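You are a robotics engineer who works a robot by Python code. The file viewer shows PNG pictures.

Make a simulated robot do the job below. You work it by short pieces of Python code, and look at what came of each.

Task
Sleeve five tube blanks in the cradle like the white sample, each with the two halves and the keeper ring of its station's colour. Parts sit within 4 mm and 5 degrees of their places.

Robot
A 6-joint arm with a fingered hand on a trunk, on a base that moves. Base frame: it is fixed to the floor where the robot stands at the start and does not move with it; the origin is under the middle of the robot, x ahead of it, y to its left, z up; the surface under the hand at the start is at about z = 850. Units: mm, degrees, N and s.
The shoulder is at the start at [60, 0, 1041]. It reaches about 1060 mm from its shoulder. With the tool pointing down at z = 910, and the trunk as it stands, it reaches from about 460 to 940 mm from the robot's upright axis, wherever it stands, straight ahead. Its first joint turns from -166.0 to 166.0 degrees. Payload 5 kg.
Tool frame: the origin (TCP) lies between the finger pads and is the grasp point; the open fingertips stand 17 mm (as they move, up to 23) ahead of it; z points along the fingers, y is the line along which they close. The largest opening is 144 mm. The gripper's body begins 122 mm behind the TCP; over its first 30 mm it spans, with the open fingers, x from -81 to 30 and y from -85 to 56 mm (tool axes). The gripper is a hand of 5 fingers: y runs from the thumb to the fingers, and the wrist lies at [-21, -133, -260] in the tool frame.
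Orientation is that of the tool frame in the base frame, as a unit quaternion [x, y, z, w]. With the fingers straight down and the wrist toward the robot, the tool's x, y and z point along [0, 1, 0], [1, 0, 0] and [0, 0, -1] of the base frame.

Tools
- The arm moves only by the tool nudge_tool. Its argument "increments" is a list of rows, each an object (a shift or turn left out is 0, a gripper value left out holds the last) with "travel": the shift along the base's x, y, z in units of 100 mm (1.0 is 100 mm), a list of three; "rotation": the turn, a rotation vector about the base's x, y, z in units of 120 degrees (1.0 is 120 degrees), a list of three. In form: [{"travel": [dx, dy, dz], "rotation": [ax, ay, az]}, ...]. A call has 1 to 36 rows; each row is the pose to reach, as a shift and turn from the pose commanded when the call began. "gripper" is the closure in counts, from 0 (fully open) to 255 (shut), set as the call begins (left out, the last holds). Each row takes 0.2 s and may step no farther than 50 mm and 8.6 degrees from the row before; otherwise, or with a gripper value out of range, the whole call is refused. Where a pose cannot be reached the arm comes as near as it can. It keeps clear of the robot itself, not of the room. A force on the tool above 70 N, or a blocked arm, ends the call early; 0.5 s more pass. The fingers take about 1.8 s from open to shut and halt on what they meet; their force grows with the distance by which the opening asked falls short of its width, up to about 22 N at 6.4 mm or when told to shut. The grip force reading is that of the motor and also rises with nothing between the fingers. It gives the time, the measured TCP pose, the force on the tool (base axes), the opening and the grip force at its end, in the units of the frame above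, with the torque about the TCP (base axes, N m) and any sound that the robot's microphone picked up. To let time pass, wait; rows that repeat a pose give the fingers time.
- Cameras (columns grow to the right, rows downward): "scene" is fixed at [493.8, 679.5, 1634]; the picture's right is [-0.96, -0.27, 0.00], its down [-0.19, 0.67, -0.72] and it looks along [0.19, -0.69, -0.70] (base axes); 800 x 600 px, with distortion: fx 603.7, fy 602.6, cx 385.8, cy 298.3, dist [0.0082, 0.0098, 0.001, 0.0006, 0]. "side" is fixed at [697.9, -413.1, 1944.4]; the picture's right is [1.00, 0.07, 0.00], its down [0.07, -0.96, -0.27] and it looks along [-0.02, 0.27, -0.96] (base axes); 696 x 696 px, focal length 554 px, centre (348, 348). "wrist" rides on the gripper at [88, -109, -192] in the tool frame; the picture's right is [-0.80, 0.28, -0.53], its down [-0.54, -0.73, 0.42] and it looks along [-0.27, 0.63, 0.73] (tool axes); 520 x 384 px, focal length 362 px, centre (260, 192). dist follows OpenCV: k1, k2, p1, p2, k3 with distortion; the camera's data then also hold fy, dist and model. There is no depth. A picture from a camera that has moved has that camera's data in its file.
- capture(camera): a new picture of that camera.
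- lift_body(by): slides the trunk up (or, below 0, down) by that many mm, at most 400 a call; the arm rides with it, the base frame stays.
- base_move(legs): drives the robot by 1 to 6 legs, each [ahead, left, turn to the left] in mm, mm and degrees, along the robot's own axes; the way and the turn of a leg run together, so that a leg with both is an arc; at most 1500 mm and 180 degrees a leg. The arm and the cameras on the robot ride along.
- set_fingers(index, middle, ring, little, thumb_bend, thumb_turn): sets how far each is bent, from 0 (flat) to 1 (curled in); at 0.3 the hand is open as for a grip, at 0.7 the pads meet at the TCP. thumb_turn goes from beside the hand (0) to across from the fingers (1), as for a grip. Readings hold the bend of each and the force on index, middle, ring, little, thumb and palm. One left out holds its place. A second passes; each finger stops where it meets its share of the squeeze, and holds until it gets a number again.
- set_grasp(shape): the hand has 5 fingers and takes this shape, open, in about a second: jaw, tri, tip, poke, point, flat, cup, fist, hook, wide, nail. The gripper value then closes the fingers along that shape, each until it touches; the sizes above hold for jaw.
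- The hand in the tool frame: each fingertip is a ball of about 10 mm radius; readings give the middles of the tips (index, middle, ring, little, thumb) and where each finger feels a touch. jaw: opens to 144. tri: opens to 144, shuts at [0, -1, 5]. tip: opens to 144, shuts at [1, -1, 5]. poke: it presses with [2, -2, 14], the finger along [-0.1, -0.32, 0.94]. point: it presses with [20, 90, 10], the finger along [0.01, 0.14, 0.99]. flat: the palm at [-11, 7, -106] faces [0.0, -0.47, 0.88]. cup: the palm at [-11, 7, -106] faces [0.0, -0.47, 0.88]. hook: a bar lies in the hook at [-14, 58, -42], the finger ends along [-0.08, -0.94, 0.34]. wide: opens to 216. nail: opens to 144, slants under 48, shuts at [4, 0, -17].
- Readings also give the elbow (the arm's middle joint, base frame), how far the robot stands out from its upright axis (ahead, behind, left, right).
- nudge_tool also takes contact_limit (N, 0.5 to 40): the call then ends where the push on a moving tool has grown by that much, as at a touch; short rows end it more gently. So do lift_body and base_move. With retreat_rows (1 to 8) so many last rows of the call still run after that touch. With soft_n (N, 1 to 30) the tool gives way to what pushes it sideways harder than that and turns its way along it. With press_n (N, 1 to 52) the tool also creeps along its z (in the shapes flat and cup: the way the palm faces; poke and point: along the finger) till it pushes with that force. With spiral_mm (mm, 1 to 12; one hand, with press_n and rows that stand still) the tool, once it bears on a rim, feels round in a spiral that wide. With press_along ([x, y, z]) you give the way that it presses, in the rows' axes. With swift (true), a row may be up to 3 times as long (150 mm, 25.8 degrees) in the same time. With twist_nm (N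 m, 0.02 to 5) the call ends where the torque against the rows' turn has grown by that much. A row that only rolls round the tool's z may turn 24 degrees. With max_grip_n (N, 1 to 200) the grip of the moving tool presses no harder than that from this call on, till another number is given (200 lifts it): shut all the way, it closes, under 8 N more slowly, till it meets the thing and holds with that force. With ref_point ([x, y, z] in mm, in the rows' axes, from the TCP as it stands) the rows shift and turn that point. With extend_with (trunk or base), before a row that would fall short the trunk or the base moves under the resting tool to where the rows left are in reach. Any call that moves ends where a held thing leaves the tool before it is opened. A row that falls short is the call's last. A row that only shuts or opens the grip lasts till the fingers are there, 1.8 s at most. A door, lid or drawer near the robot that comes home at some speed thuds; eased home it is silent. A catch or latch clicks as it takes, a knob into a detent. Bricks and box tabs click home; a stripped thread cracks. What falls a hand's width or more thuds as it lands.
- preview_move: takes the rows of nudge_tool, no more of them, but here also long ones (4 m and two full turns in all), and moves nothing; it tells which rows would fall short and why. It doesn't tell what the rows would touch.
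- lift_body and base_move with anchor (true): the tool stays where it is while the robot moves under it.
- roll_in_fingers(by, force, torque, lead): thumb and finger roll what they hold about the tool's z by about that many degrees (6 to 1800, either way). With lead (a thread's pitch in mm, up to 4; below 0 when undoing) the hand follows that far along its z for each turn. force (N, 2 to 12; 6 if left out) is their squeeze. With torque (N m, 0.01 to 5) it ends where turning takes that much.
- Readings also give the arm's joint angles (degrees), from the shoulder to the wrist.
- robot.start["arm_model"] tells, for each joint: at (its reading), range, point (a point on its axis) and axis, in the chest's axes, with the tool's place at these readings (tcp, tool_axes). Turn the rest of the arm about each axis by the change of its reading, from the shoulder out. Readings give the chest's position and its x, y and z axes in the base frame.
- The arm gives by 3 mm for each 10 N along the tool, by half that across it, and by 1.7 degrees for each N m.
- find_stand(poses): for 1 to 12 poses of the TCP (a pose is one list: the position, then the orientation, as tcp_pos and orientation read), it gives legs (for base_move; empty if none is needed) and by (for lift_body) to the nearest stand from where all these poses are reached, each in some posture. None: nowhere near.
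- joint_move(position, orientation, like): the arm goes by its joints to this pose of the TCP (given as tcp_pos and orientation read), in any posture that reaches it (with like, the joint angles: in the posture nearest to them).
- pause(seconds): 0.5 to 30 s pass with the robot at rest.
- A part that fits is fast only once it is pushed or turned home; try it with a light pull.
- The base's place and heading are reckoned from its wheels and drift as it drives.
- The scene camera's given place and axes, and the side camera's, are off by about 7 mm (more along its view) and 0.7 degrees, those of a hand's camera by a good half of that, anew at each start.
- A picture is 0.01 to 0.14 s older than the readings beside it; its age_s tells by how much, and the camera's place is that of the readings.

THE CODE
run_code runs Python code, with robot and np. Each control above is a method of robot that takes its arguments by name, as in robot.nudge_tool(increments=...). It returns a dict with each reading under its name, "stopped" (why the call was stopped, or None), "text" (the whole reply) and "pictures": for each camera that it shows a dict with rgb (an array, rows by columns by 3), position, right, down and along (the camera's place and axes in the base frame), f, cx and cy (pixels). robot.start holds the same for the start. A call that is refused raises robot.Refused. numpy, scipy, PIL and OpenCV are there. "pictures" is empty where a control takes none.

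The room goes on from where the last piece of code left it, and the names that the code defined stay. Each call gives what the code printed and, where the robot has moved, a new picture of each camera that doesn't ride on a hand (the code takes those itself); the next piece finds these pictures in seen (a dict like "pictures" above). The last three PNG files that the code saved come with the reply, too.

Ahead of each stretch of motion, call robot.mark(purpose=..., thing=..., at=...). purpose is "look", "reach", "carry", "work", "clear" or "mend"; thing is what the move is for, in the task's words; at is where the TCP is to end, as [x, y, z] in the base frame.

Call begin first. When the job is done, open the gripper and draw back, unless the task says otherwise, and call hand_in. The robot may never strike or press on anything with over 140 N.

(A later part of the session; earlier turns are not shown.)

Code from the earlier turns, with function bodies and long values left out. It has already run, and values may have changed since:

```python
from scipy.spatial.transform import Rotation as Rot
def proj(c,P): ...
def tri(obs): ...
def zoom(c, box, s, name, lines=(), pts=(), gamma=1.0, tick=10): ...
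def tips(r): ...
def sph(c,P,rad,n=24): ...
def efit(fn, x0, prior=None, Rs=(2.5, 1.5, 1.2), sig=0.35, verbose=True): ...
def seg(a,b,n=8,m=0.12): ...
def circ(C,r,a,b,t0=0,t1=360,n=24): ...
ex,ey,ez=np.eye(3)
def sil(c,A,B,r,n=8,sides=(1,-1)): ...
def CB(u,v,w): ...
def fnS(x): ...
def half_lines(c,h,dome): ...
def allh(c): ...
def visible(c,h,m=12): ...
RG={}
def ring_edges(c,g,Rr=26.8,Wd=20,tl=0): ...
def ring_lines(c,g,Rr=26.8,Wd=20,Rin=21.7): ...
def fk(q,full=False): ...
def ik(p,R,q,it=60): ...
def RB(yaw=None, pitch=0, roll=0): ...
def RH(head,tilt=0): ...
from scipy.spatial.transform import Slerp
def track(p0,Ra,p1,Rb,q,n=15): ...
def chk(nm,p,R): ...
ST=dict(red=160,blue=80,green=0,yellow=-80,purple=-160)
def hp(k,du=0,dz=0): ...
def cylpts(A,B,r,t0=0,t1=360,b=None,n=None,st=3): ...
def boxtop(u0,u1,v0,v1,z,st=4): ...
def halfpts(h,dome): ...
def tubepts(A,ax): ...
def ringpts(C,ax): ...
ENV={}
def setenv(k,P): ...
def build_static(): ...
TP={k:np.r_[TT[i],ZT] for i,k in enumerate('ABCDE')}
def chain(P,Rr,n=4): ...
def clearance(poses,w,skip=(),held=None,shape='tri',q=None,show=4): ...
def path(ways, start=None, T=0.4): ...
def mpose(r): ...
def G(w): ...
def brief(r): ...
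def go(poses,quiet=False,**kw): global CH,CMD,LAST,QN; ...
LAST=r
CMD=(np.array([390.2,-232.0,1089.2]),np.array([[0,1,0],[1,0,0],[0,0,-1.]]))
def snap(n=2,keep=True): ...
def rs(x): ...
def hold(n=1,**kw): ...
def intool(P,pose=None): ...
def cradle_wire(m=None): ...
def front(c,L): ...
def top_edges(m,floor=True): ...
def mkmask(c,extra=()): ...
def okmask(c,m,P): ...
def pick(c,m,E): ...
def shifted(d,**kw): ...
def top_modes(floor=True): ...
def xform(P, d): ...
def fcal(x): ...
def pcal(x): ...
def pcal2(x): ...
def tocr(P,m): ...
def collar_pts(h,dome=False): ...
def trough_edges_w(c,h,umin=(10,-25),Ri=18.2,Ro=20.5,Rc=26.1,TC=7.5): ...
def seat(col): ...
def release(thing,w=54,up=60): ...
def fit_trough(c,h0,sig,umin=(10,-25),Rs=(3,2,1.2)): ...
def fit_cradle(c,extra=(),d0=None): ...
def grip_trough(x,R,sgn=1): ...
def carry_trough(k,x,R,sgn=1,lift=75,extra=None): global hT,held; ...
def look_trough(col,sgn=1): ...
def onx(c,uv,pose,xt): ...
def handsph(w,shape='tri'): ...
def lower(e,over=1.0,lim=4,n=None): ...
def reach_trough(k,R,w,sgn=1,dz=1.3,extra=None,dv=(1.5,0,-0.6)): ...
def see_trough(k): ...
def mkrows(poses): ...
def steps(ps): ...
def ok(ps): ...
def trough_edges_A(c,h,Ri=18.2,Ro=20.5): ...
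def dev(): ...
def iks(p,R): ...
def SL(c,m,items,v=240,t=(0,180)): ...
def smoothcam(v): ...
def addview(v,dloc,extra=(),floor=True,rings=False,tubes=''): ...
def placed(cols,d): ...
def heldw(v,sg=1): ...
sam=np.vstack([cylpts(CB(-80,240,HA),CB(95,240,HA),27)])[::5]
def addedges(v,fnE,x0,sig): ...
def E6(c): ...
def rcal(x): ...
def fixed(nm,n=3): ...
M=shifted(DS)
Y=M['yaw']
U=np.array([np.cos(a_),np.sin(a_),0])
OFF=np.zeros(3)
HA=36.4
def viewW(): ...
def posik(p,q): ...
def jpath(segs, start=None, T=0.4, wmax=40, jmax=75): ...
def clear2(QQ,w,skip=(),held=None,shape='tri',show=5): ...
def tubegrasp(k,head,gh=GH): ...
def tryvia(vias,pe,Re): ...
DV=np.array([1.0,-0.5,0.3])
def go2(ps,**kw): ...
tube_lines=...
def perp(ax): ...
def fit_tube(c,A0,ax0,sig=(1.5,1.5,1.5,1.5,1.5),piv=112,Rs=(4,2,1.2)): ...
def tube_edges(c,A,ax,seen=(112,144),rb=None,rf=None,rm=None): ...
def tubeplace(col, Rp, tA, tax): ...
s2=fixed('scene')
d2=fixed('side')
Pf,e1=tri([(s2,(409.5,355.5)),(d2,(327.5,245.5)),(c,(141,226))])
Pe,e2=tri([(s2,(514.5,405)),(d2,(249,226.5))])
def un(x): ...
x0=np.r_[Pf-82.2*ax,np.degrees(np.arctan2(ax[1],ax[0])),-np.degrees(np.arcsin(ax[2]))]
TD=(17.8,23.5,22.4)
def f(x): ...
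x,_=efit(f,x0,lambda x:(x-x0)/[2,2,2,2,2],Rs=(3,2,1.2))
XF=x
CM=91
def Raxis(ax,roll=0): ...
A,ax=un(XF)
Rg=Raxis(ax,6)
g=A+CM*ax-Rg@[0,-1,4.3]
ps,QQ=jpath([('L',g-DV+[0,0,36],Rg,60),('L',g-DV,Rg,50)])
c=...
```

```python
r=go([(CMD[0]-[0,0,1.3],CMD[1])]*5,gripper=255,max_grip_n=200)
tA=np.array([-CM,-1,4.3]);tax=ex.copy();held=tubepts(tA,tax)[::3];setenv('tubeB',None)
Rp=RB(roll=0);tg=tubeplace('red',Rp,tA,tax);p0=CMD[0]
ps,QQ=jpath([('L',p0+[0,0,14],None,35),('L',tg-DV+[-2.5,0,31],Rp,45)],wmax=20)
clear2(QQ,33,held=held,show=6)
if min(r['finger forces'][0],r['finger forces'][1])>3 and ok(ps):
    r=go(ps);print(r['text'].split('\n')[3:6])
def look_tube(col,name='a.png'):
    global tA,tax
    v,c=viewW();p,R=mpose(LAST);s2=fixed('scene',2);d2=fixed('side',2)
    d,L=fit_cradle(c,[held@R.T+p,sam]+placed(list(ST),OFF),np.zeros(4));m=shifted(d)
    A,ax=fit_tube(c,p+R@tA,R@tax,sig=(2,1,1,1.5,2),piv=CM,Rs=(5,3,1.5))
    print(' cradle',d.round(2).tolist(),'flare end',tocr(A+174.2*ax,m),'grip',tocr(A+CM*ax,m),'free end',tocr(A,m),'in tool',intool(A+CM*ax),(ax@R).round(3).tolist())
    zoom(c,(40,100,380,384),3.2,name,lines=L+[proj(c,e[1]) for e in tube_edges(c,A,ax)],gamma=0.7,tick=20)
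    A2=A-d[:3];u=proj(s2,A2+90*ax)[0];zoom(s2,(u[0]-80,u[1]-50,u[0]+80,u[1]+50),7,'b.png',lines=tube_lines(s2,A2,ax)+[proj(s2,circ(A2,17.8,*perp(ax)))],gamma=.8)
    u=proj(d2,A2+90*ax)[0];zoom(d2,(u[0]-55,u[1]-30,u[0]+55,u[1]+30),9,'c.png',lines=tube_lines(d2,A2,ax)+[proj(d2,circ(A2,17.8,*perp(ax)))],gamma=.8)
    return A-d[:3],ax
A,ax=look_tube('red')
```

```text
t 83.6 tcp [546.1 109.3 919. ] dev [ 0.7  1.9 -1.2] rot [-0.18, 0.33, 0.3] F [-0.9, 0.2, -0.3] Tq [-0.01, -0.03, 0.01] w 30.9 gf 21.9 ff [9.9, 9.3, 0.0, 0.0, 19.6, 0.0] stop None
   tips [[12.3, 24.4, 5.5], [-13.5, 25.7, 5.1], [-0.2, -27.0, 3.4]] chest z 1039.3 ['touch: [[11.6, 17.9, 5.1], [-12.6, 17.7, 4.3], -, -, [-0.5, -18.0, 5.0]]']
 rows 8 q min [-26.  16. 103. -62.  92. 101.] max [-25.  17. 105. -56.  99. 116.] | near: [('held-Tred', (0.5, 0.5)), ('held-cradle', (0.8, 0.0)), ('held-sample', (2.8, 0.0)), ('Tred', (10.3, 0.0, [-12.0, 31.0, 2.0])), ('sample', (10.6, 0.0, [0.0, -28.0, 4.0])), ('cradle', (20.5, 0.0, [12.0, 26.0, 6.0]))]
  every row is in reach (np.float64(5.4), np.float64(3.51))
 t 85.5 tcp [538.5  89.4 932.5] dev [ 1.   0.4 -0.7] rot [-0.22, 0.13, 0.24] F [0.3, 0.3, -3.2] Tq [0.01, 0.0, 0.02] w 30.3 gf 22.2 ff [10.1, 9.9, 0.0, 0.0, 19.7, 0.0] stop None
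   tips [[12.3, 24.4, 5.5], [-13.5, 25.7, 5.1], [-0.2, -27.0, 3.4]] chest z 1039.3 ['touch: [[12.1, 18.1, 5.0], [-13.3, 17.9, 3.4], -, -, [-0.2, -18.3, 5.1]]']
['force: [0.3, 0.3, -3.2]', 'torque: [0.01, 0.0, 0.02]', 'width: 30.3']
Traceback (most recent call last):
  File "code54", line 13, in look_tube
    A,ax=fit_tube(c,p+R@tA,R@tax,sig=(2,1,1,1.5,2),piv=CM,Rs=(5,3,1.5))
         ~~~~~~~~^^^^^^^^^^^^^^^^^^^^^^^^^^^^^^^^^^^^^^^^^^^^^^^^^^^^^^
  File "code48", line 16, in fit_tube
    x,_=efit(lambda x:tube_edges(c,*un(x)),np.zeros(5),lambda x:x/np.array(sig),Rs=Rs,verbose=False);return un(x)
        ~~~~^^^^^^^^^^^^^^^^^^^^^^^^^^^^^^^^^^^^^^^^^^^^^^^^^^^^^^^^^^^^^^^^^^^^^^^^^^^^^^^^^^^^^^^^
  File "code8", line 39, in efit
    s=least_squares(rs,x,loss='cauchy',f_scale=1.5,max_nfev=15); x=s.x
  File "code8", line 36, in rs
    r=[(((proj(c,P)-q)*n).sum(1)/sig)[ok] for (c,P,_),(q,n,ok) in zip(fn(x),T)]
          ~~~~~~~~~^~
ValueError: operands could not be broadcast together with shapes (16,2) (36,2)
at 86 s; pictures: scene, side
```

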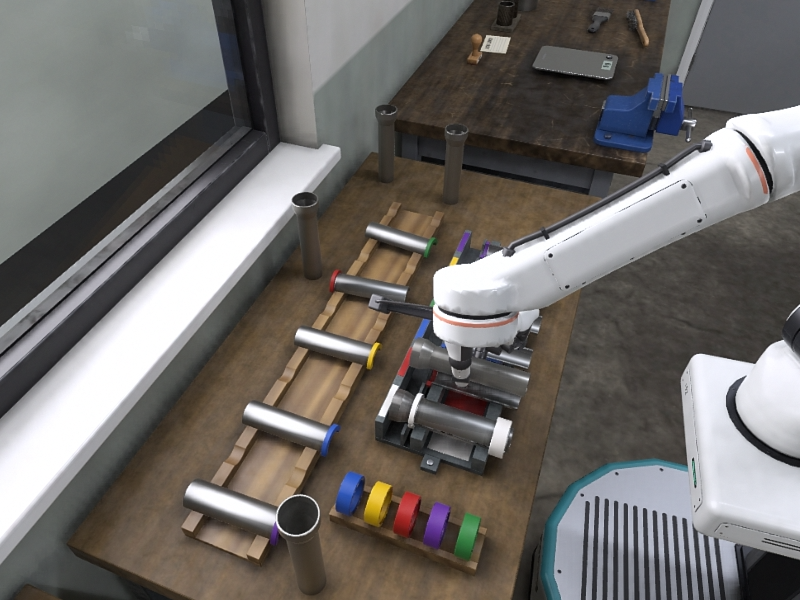

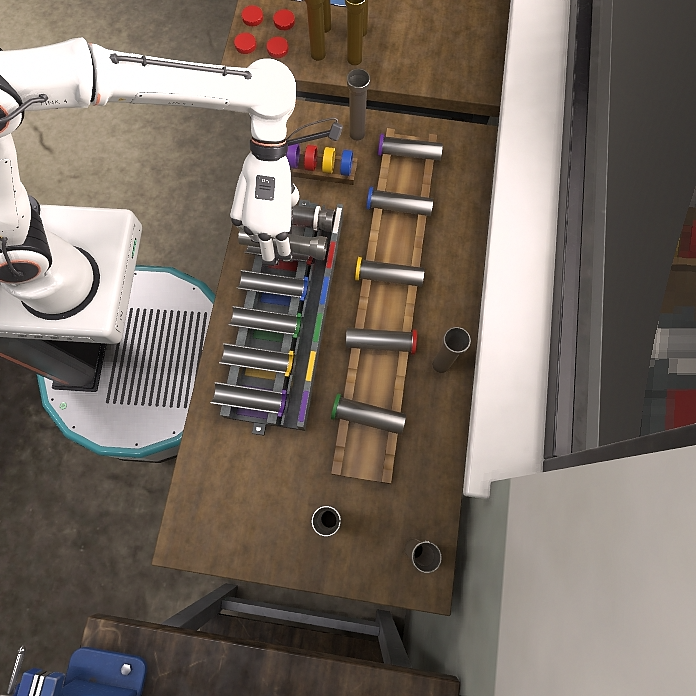

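```python
def tube_edges(c,A,ax,seen=(108,144),rim=None):
    rb,rf,rm=TD
    out=[(c,e,'any') for e in sil(c,A+ax*seen[0],A+ax*seen[1],rb,10)]+[(c,e,'any') for e in sil(c,A+ax*162.5,A+ax*173,rf,5)]
    out+=[(c,seg(e[0],f_[0],5,.15),'any') for e,f_ in zip(sil(c,A+ax*145.8,A+ax*147,rb,2),sil(c,A+ax*161,A+ax*162,rf,2))]
    v_=c['position']-(A+ax*174.2);b=v_-ax*(v_@ax);b/=np.linalg.norm(b);n=np.cross(ax,b)
    if rim: out.append((c,circ(A+ax*174.2,rm,b,n,0,350,36),'ridge'))
    else: out.append((c,circ(A+ax*174.2,rf-.2,b,n,-65,65,16),'any'))
    return out
def fit_tube(c,A0,ax0,sig=(1.5,1.5,1.5,1.5,1.5),piv=112,Rs=(4,2,1.2),others=()):
    b,n=perp(ax0);rim=(c['position']-A0-174.2*ax0)@ax0>14
    def un(x):
        ax=ax0+np.radians(x[3])*b+np.radians(x[4])*n;ax/=np.linalg.norm(ax);return A0+ax0*piv+x[:3]-ax*piv,ax
    def f(x):
        A,ax=un(x);out=tube_edges(c,A,ax,rim=rim)
        for c2,dd in others:
            out+=[(c2,e,'any') for e in sil(c2,A-dd+ax*162,A-dd+ax*173,TD[1],4)]+[(c2,e,'any') for e in sil(c2,A-dd+ax*2,A-dd+ax*25,TD[0],5)]
        return out
    x,_=efit(f,np.zeros(5),lambda x:x/np.array(sig),Rs=Rs,verbose=False);fit_tube.L=[proj(c,e[1]) for e in tube_edges(c,*un(x),rim=rim)];return un(x)
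def look_tube(col,name='a.png'):
    v,c=viewW();p,R=mpose(LAST);s2=fixed('scene',2);d2=fixed('side',2)
    d,L=fit_cradle(c,[held@R.T+p,sam]+placed(list(ST),OFF),np.zeros(4));m=shifted(d)
    A,ax=fit_tube(c,p+R@tA,R@tax,sig=(2,1,1,1.5,2),piv=CM,Rs=(5,3,1.5))
    print(' cradle',d.round(2).tolist(),'flare end',tocr(A+174.2*ax,m),'grip',tocr(A+CM*ax,m),'free end',tocr(A,m),'in tool',intool(A+CM*ax),(ax@R).round(3).tolist())
    zoom(c,(40,100,380,384),3.2,name,lines=L+fit_tube.L,gamma=0.7,tick=20)
    A2=A-d[:3];u=proj(s2,A2+90*ax)[0];zoom(s2,(u[0]-80,u[1]-50,u[0]+80,u[1]+50),7,'b.png',lines=tube_lines(s2,A2,ax)+[proj(s2,circ(A2,17.8,*perp(ax)))],gamma=.8)
    u=proj(d2,A2+90*ax)[0];zoom(d2,(u[0]-55,u[1]-30,u[0]+55,u[1]+30),9,'c.png',lines=tube_lines(d2,A2,ax)+[proj(d2,circ(A2,17.8,*perp(ax)))],gamma=.8)
    return A2,ax
A,ax=look_tube('red')
```

```text
cradle [-0.37, 0.83, -1.05, -0.09] flare end [ 91.9 159.4  70. ] grip [  8.7 161.4  71.9] free end [-82.2 163.6  73.9] in tool [ 0.6 -2.6  0.2] [0.999, 0.03, 0.021]
at 86 s; pictures: a.png, b.png, c.png
```

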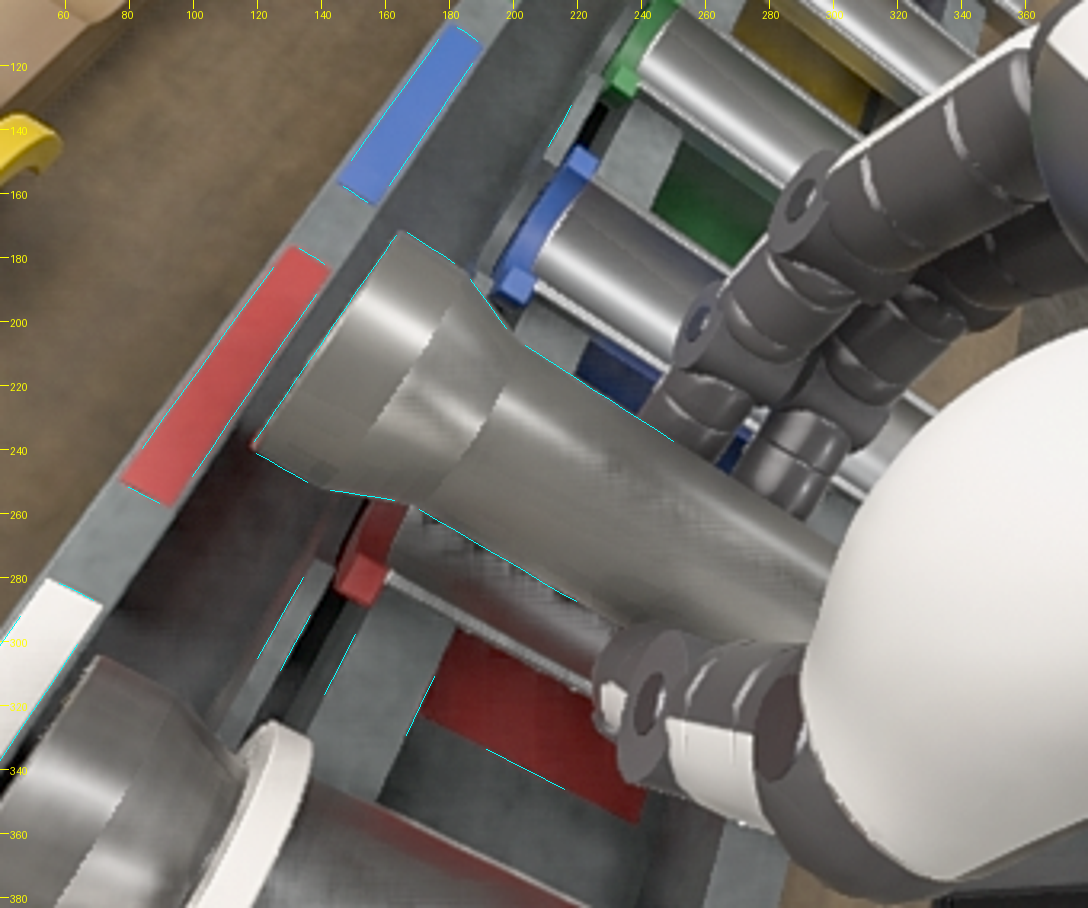

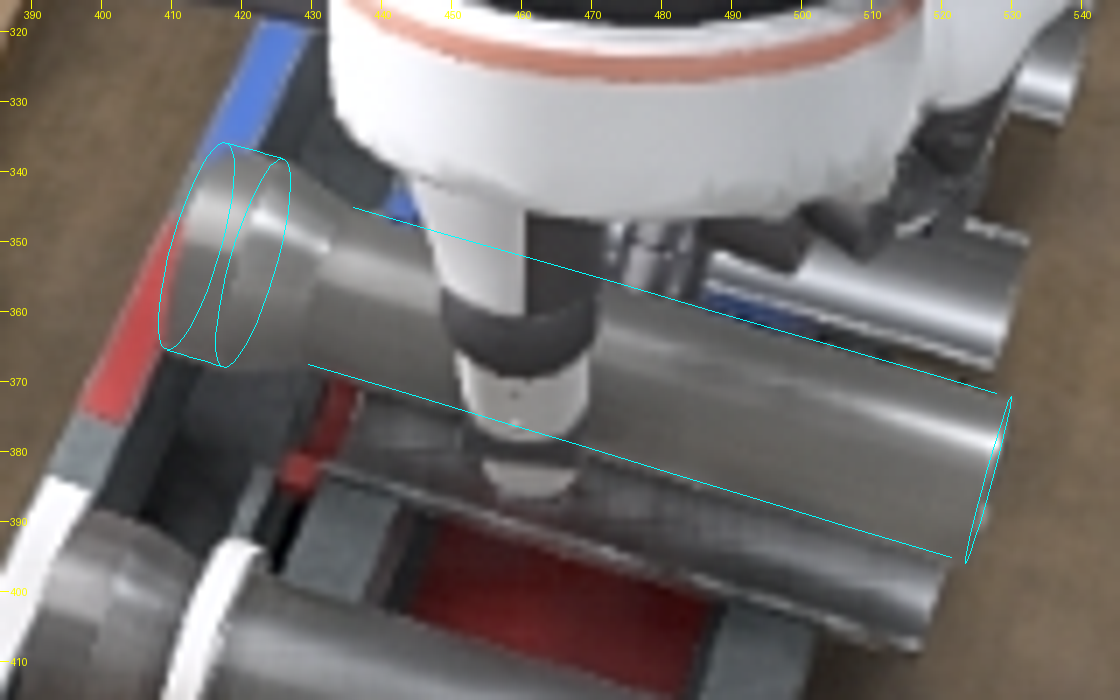

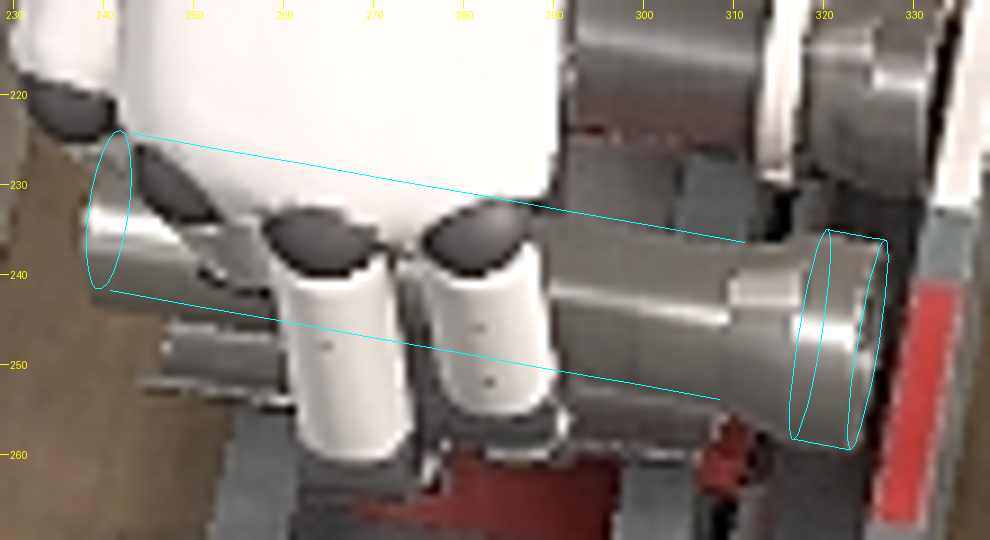

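```python
v,c=viewW();s2=fixed('scene');d2=fixed('side');p,R=mpose(LAST)
d,L=fit_cradle(c,[held@R.T+p,sam]+placed(list(ST),OFF),np.zeros(4))
def f(x):
    global TD
    TD=(x[5],x[6],x[6]-1.1);A,ax=un(x[:5]);out=tube_edges(c,A+d[:3],ax)
    out+=[(s2,e,'any') for e in sil(s2,A+ax*2,A+ax*55,x[5],10)]+[(s2,e,'any') for e in sil(s2,A+ax*162,A+ax*173,x[6],4)]+[(s2,e,'any') for e in sil(s2,A+ax*125,A+ax*144,x[5],4)]
    out+=[(d2,e,'any') for e in sil(d2,A+ax*162,A+ax*173,x[6],4)]+[(d2,e,'any') for e in sil(d2,A+ax*110,A+ax*144,x[5],6)]+[(d2,e,'any') for e in sil(d2,A+ax*1,A+ax*18,x[5],5) if proj(d2,e)[0,1]>236]
    return out
x0=np.r_[CB(9.7,160,69.5),Y,0,17.9,23.8]
x,_=efit(f,x0,lambda x:(x-x0)/[2,2,2,2,2,.4,.4],Rs=(2,1.5,1.2));A,ax=un(x[:5]);TD=(x[5],x[6],x[6]-1.1)
print(np.round(TD,2).tolist(),'free',tocr(A,M),'mid',tocr(A+CM*ax,M),'flare',tocr(A+174.2*ax,M),'in tool',intool(A+CM*ax))
```

```text
n 116 med px 0.2
[18.04, 23.61, 22.51] free [-81.7 161.3  69.8] mid [  9.3 159.9  69.3] flare [ 92.5 158.7  68.8] in tool [ 1.3 -0.3  1.7]
at 86 s; pictures: none, as the robot has not moved
```

```python
R1=RB(Y+0.8,roll=-1.2);p0=CMD[0]+1.1*U
r=go([(p0-[0,0,d_],R1) for d_ in(3,7.5,12,16.5,19.5,21)],contact_limit=3);print(tocr(mpose(r)[0],M))
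robot.mark(purpose='clear',thing='tube blank for the red station',at=(CMD[0]+[0,0,60]).round(1).tolist())
r=hold(gripper=G(48));print(r['text'][-200:])
def tubeseat(col): return CB(-80.5,ST[col],HA+0.1),U
def check_tube(col):
    v,c=viewW();p,R=mpose(LAST)
    A0,ax0=tubeseat(col)
    d,L=fit_cradle(c,[tubepts(A0,ax0)[::5],sam]+placed(list(ST),OFF),np.zeros(4));m=shifted(d)
    A,ax=fit_tube(c,A0+d[:3],ax0,sig=(3,.3,.3,.2,.2),piv=CM,Rs=(5,3,1.5))
    print(' seated: flare end',tocr(A+174.2*ax,m),'free end',tocr(A,m))
    zoom(c,(40,100,380,384),3.2,'a.png',lines=L+fit_tube.L+half_lines(c,seat(col)+np.r_[d[:3],0,0,0],False)[5:7],gamma=0.7,tick=20)
check_tube('red');setenv('tubeB',tubepts(*tubeseat('red')))
```

```text
t 87.2 tcp [540.7  90.1 912.1] dev [ 2.1  1.2 -0.1] rot [-0.06, 0.07, -0.22] F [0.6, -1.1, -4.2] Tq [0.0, -0.02, 0.03] w 30.3 gf 22.1 ff [10.1, 10.0, 0.0, 0.0, 19.7, 0.1] stop None
   tips [[12.3, 24.4, 5.5], [-13.5, 25.7, 5.1], [-0.2, -27.0, 3.4]] chest z 1039.3 ['touch: [[11.8, 18.3, 4.9], [-12.9, 18.2, 3.6], -, -, [-1.3, -17.8, 4.8]]']
[ 10.1 160.5  50.6]
 t 88.7 tcp [540.   91.8 911.8] dev [ 1.4  2.9 -0.4] rot [-0.06, 0.07, -0.22] F [0.5, 0.2, -0.3] Tq [-0.02, -0.03, 0.0] w 47.4 gf 0.2 ff [0.1, 0.0, 0.0, 0.0, 0.0, 0.1] stop None
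   tips [[11.9, 33.7, 6.3], [-12.5, 33.8, 4.3], [0.1, -34.8, 4.4]] chest z 1039.4 []
 140.0]
robot x, y, heading: [-2.5, -0.2, 0.2]
stands out: [656.0, 319.0, 319.0, 319.0]
chest position: [1.2, 1.4, 1039.4]
chest axes: [[1.0, 0.0, -0.0009], [0.0, 1.0, -0.0009], [0.0009, 0.0009, 1.0]]
 seated: flare end [ 93.9 160.   37.6] free end [-80.3 160.   37.5]
at 89 s; pictures: scene, side, a.png
```

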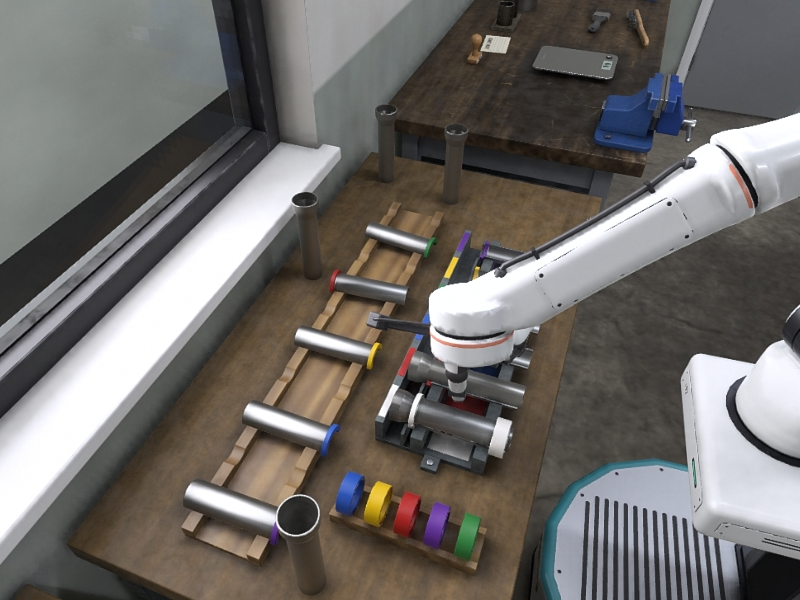

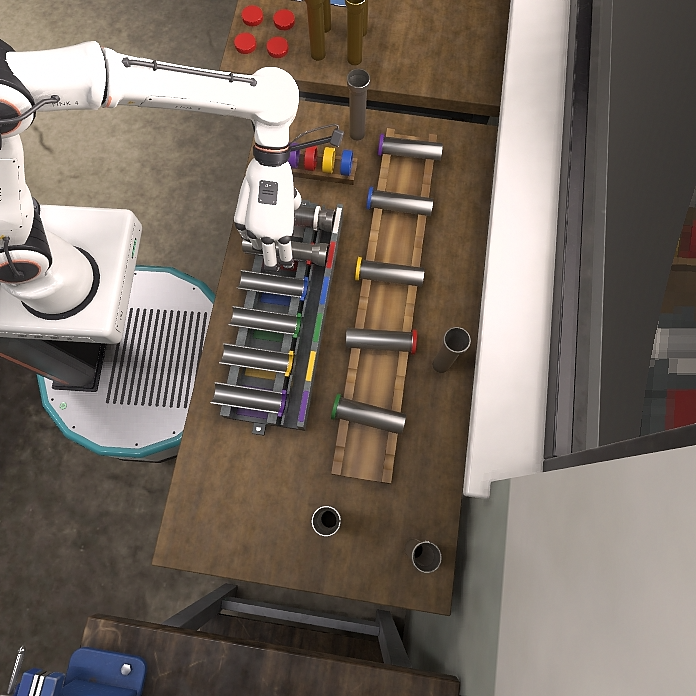

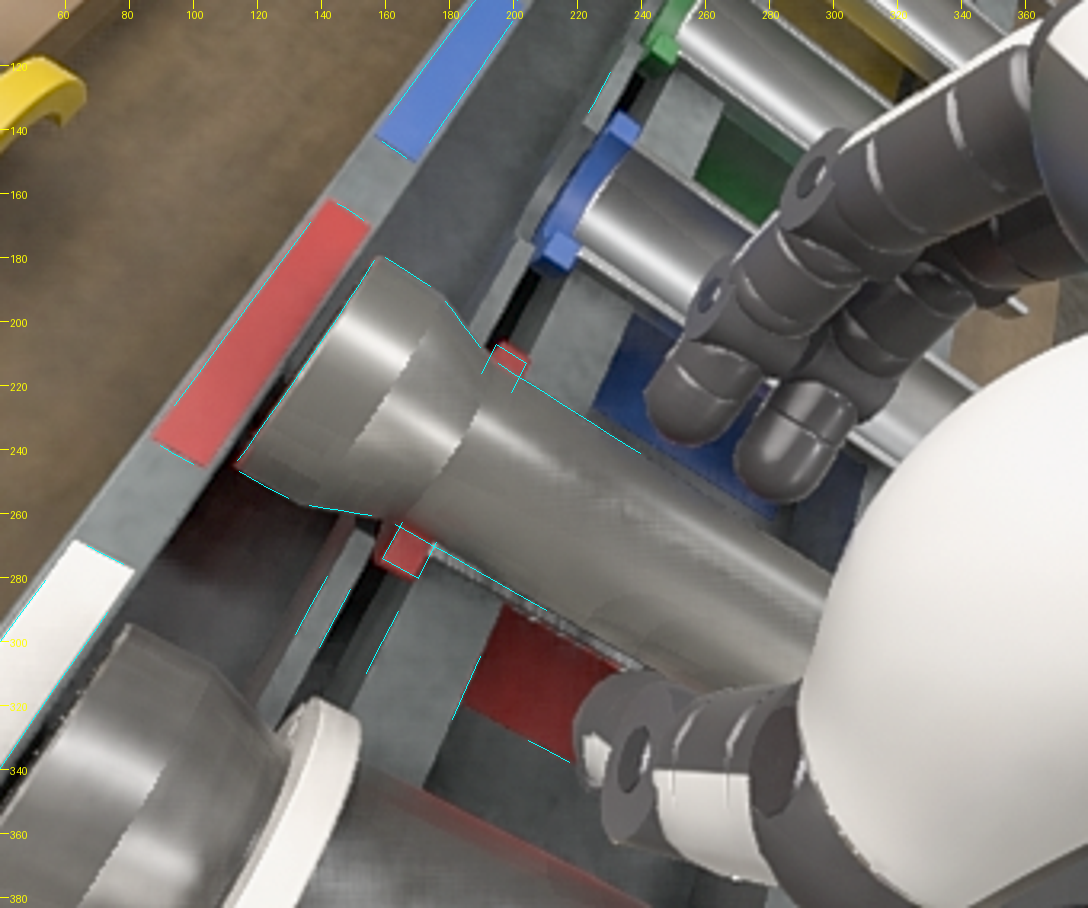

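```python
TILT=8;ZTUBE=3.6;GH=CM
def tubegrasp(k,head,gh=CM):
    R=RH(head,TILT);return TP[k]+[0,0,gh]-R@[0,-1,ZTUBE],R
def worst(QQ,w,skip=(),held=None,shape='tri',i0=0,i1=None):
    S=handsph(w,shape);b=1e9
    Qd=np.vstack([QQ[:1]]+[np.linspace(QQ[i],QQ[i+1],3)[1:] for i in range(len(QQ)-1)])[2*i0:(None if i1 is None else 2*i1)]
    for q in Qd:
        p,R,P,_=fk(q,True);A=np.vstack([np.c_[S[:,:3]@R.T+p,S[:,3]],chain([P[4],P[2],P[1]],[55,60,65],8)])
        for k,t in ENV.items():
            if k in skip: continue
            b=min(b,(t.query(A[:,:3],distance_upper_bound=150)[0]-A[:,3]).min())
            if held is not None: b=min(b,t.query(held@R.T+p,distance_upper_bound=100)[0].min())
    return round(b,1)
g,Rt=tubegrasp('A',-13);p0=CMD[0]
pe=g-75*Rt[:,2]+[0,0,28]-DV
Rm=Slerp([0,1],Rot.from_matrix([CMD[1],Rt]))(0.6).as_matrix()
ps,QQ=jpath([('L',p0+[0,0,50],None,140),('L',(p0+pe)/2+[-10,25,85],Rm,230),('L',pe,Rt,220),('L',g-34*Rt[:,2]-DV,Rt,110)],jmax=100,wmax=41)
clear2(QQ,60,show=8);ok(ps)
q=ik(g,Rt,QQ[-1])[0];clear2(np.array([QQ[-1],q]),60,show=5)
```

```text
rows 17 q min [ -63.   14.   58. -120.   98.  100.] max [-26.  65. 103. -62. 133. 164.] | near: [('sample', (12.5, 0.0, [0.0, -41.0, 4.0])), ('Tblue', (14.9, 0.0, [-12.0, 44.0, 2.0])), ('Tred', (15.6, 0.0, [0.0, -41.0, 4.0])), ('tubeB', (15.8, 0.0, [12.0, 39.0, 6.0])), ('cradle', (18.6, 0.0, [12.0, 39.0, 6.0])), ('tubeA', (23.2, 16.0, [12.0, 39.0, 6.0])), ('Rred', (29.1, 16.0, [-10.0, 79.0, -49.0])), ('table', (31.4, 16.0, [-64.0, 27.0, -66.0]))]
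  every row is in reach (np.float64(38.1), np.float64(7.79))
 rows 2 q min [ -60.   65.   54. -120.  127.  164.] max [ -58.   67.   58. -120.  130.  164.] | near: [('tubeA', (12.5, 1.0, [0.0, -41.0, 4.0])), ('Ryellow', (23.2, 1.0, [-10.0, 79.0, -49.0])), ('Rred', (25.4, 1.0, [-10.0, 79.0, -49.0])), ('Rblue', (27.3, 1.0, [-12.0, 60.0, -10.0])), ('table', (27.4, 1.0, [-64.0, 27.0, -66.0]))]
at 89 s; pictures: scene, side
```

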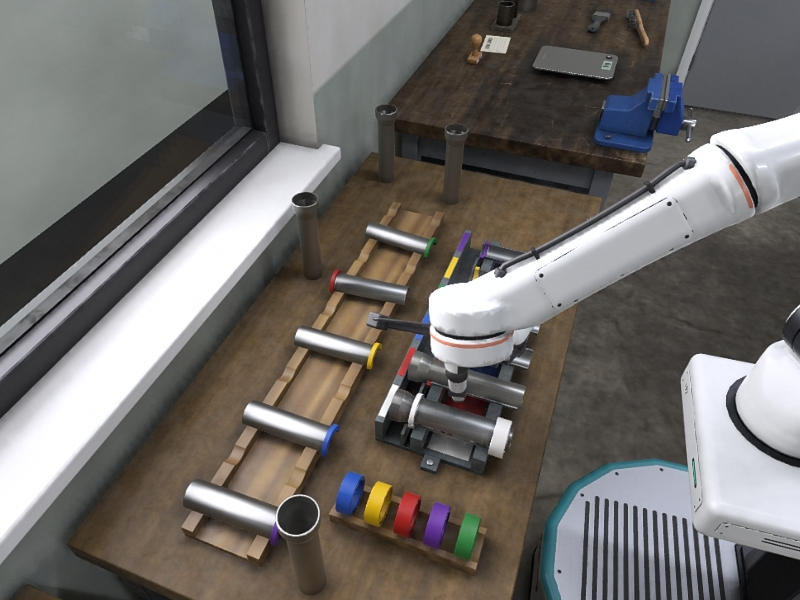

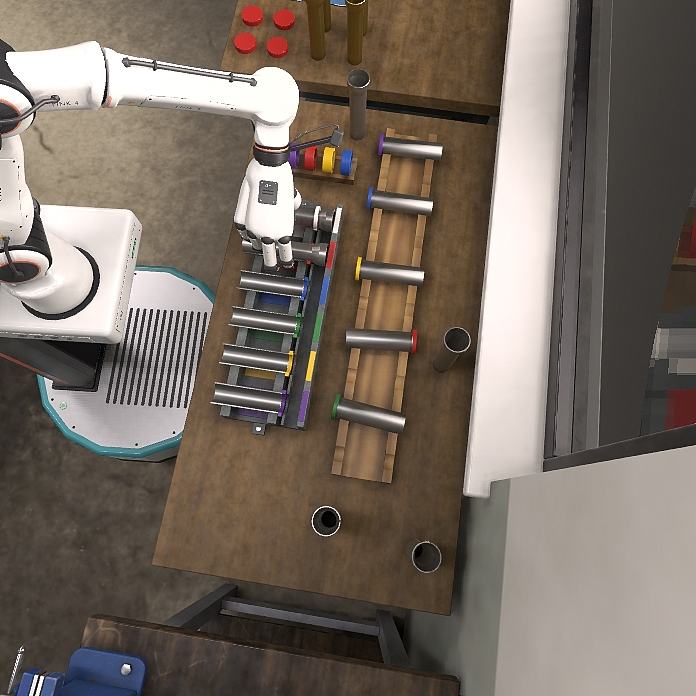

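```python
ps,QQ=jpath([('L',p0+[0,0,50],None,140),('L',(p0+pe)/2+[-10,25,85],Rm,230),('L',pe,Rt,220),('L',g-40*Rt[:,2]-DV,Rt,130),('L',g-DV,Rt,70)],jmax=100,wmax=41)
robot.mark(purpose='reach',thing='tube blank for the blue station',at=g.round(1).tolist())
def see_tube(k):
    v,c=viewW();A,ax=fit_tube(c,TP[k],ez,sig=(1,1,.5,.05,.05),piv=CM);print(' tube off',(A-TP[k]).round(1),'in tool',intool(A+CM*ax),'model in tool',intool(TP[k]+[0,0,CM]))
    zoom(c,(60,120,400,384),3.2,'a.png',lines=tube_lines(c,TP[k],ez)+[sph(c,p,10) for p in tips(LAST)],gamma=0.7,tick=20)
if worst(QQ,60)>10 and ok(ps):
    r=go(ps,gripper=G(60));see_tube('A')
```

```text
every row is in reach (np.float64(39.2), np.float64(7.99))
 t 92.9 tcp [664.3 418.1 941.1] dev [ 0.3  2.5 -1.4] rot [-0.0, 0.16, -0.1] F [0.3, 0.5, 0.8] Tq [0.02, 0.0, 0.02] w 57.5 gf 0.1 ff [0.0, 0.0, 0.0, 0.0, 0.1, 0.1] stop None
   tips [[10.9, 39.7, 6.6], [-11.8, 39.9, 5.9], [0.2, -41.5, 3.3]] chest z 1040.9 []
 tube off [-0.8 -0.7 -0.4] in tool [1.3 2.6 4.2] model in tool [1.8 1.8 4.7]
at 93 s; pictures: scene, side, a.png
```

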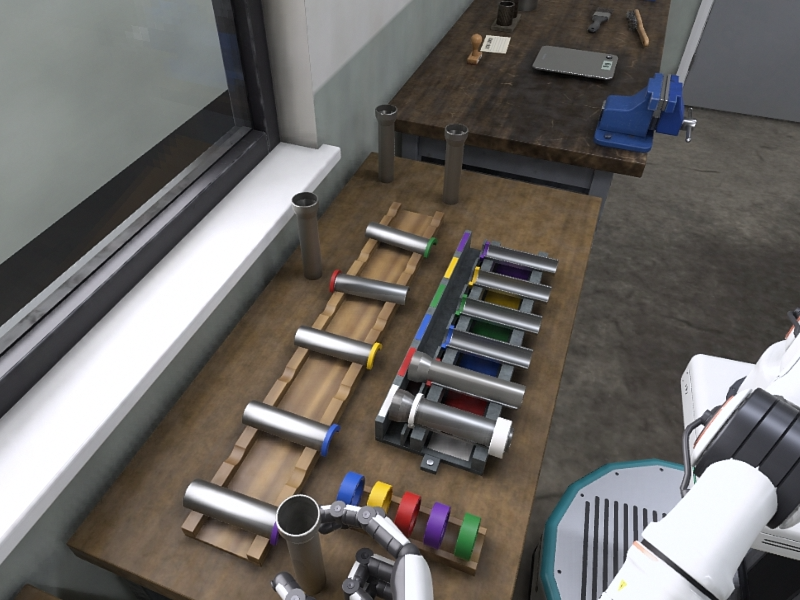

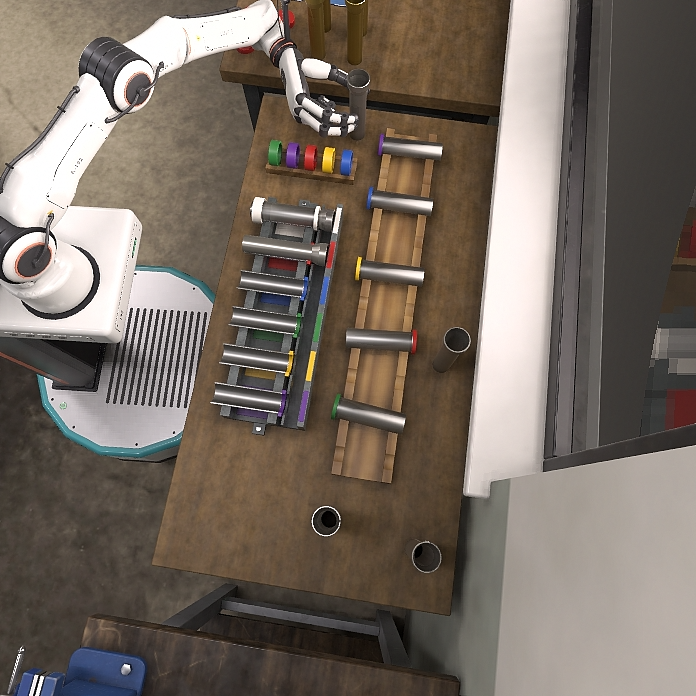

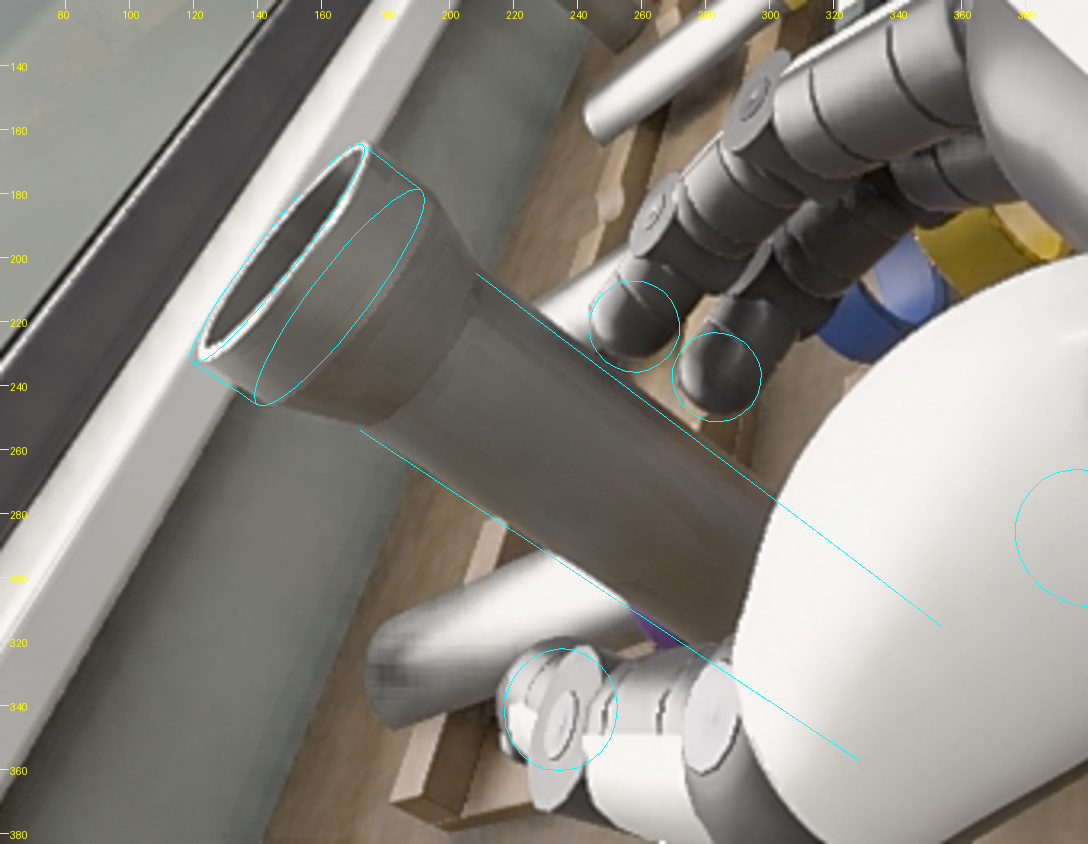

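```python
DV=np.array([1.0,1.8,-0.6])
r=go([(g-DV-[0,0.5,0],Rt)]*5,gripper=255,max_grip_n=200)
tax=np.array([np.cos(np.radians(TILT)),0,-np.sin(np.radians(TILT))]);tA=np.array([0,-1,ZTUBE])-CM*tax
held=tubepts(tA,tax)[::4];setenv('tubeA',None)
Rp=RB(pitch=-TILT,roll=-2.5)
tg=tubeplace('blue',Rp,tA,tax);p0=CMD[0]
ps,QQ=jpath([('L',p0+[0,0,30],None,90),('L',p0+[-8,-3,105],None,170),('L',tg-DV+[-12,35,95],Rp,210),('L',tg-DV+[-3,0,52],Rp,140),('L',tg-DV+[-1.5,0,30],Rp,70)],wmax=36)
clear2(QQ,33,held=held,show=8);print(worst(QQ,33,held=held,i0=3,i1=-3));ok(ps)
v,c=viewW();A,ax=fit_tube(c,TP['A'],ez,sig=(1,1,.5,.5,.5),piv=CM);print(' tube off',(A-TP['A']).round(1),ax.round(3).tolist(),'in tool',intool(A+CM*ax))
```

```text
t 94.4 tcp [663.4 413.5 942.6] dev [-0.6  0.7 -0.8] rot [-0.0, 0.16, -0.1] F [0.6, 0.7, -0.1] Tq [0.0, 0.02, 0.0] w 30.9 gf 22.3 ff [7.0, 6.6, 0.0, 0.0, 14.6, 0.0] stop None
   tips [[12.3, 24.5, 6.0], [-12.1, 25.6, 5.2], [-0.6, -26.0, 4.2]] chest z 1040.8 ['touch: [[11.5, 18.4, 3.8], [-11.9, 16.9, 5.2], -, -, [0.1, -17.4, 3.6]]']
 rows 22 q min [ -58.   14.   56. -122.  101.   83.] max [-16.  66. 103. -65. 129. 165.] | near: [('held-cradle', (5.6, 21.0)), ('held-table', (6.8, 0.0)), ('held-Tblue', (17.3, 21.0)), ('Tblue', (19.6, 21.0, [0.0, -28.0, 4.0])), ('held-Ryellow', (27.0, 7.0)), ('held-Rred', (28.8, 8.0)), ('cradle', (29.3, 21.0, [12.0, 26.0, 6.0])), ('held-sample', (30.4, 12.5))]
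27.0
  every row is in reach (np.float64(32.0), np.float64(7.21))
 tube off [-1.5 -1.5 -1. ] [-0.002, -0.014, 1.0] in tool [-0.8  0.2  3.9]
at 94 s; pictures: scene, side
```

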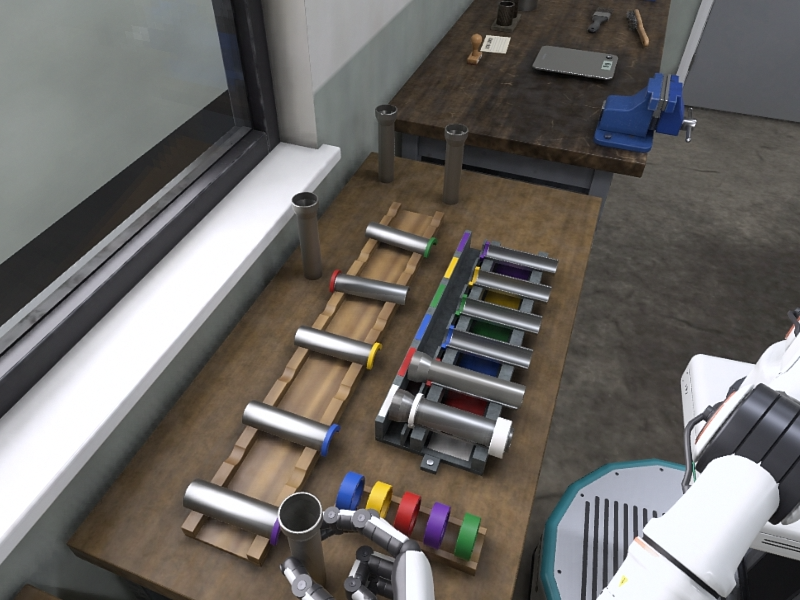

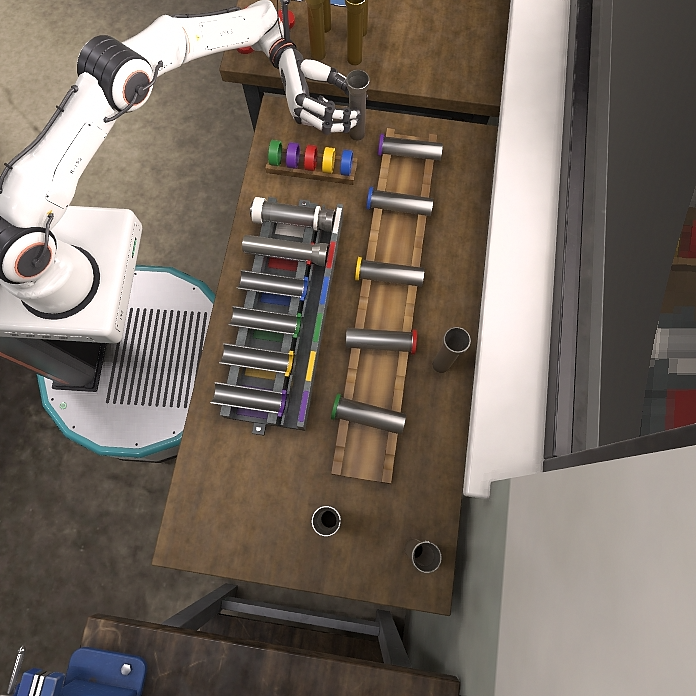

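```python
robot.mark(purpose='carry',thing='tube blank for the blue station',at=tg.round(1).tolist())
r=go(path([(p0+[0,0,25],None,80),(p0+[-6,-2,90],None,160)]))
if r['finger forces'][4]>14 and not r['stopped']:
    p1=CMD[0]
    ps,QQ=jpath([('L',p1+[-6,-12,18],None,150),('L',tg-DV+[-12,35,95],Rp,210),('L',tg-DV+[-3,0,52],Rp,140),('L',tg-DV+[-1.5,0,30],Rp,70)],wmax=36)
    w_=worst(QQ,33,held=held,i1=-3);print(w_)
    if w_>15 and ok(ps):
        r=go(ps)
        if not r['stopped']: A,ax=look_tube('blue')
```

```text
t 96.2 tcp [ 658.9  413.1 1031.7] dev [ 0.9  2.3 -1.7] rot [0.01, 0.25, -0.11] F [-0.2, 0.2, -2.3] Tq [0.03, 0.01, 0.01] w 29.7 gf 22.2 ff [9.8, 10.1, 0.0, 0.0, 20.4, 0.0] stop None
   tips [[11.9, 24.2, 5.4], [-13.3, 24.7, 5.2], [-0.6, -26.5, 4.2]] chest z 1040.8 ['touch: [[12.5, 16.8, 3.9], [-12.7, 17.0, 5.5], -, -, [-1.3, -18.4, 4.2]]']
29.6
  every row is in reach (np.float64(30.8), np.float64(7.15))
 t 100.4 tcp [531.3   8.8 932.9] dev [-0.2  1.6  0.5] rot [-0.19, 0.15, -0.28] F [-0.2, -0.4, -2.9] Tq [0.0, -0.02, -0.03] w 29.7 gf 21.9 ff [10.5, 9.5, 0.1, 0.1, 20.4, 0.0] stop None
   tips [[11.9, 25.9, 6.3], [-11.7, 25.7, 4.8], [1.1, -25.4, 3.6]] chest z 1040.0 ['touch: [[12.0, 17.6, 3.9], [-11.5, 16.9, 5.4], -, -, [0.6, -17.8, 4.3]]']
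 cradle [0.24, 0.11, -0.73, 0.0] flare end [91.4 76.5 70.9] grip [ 8.2 77.9 69.3] free end [-82.8  79.4  67.5] in tool [0.4 0.6 2.8] [0.987, 0.013, -0.161]
at 100 s; pictures: scene, side, a.png, b.png, c.png
```

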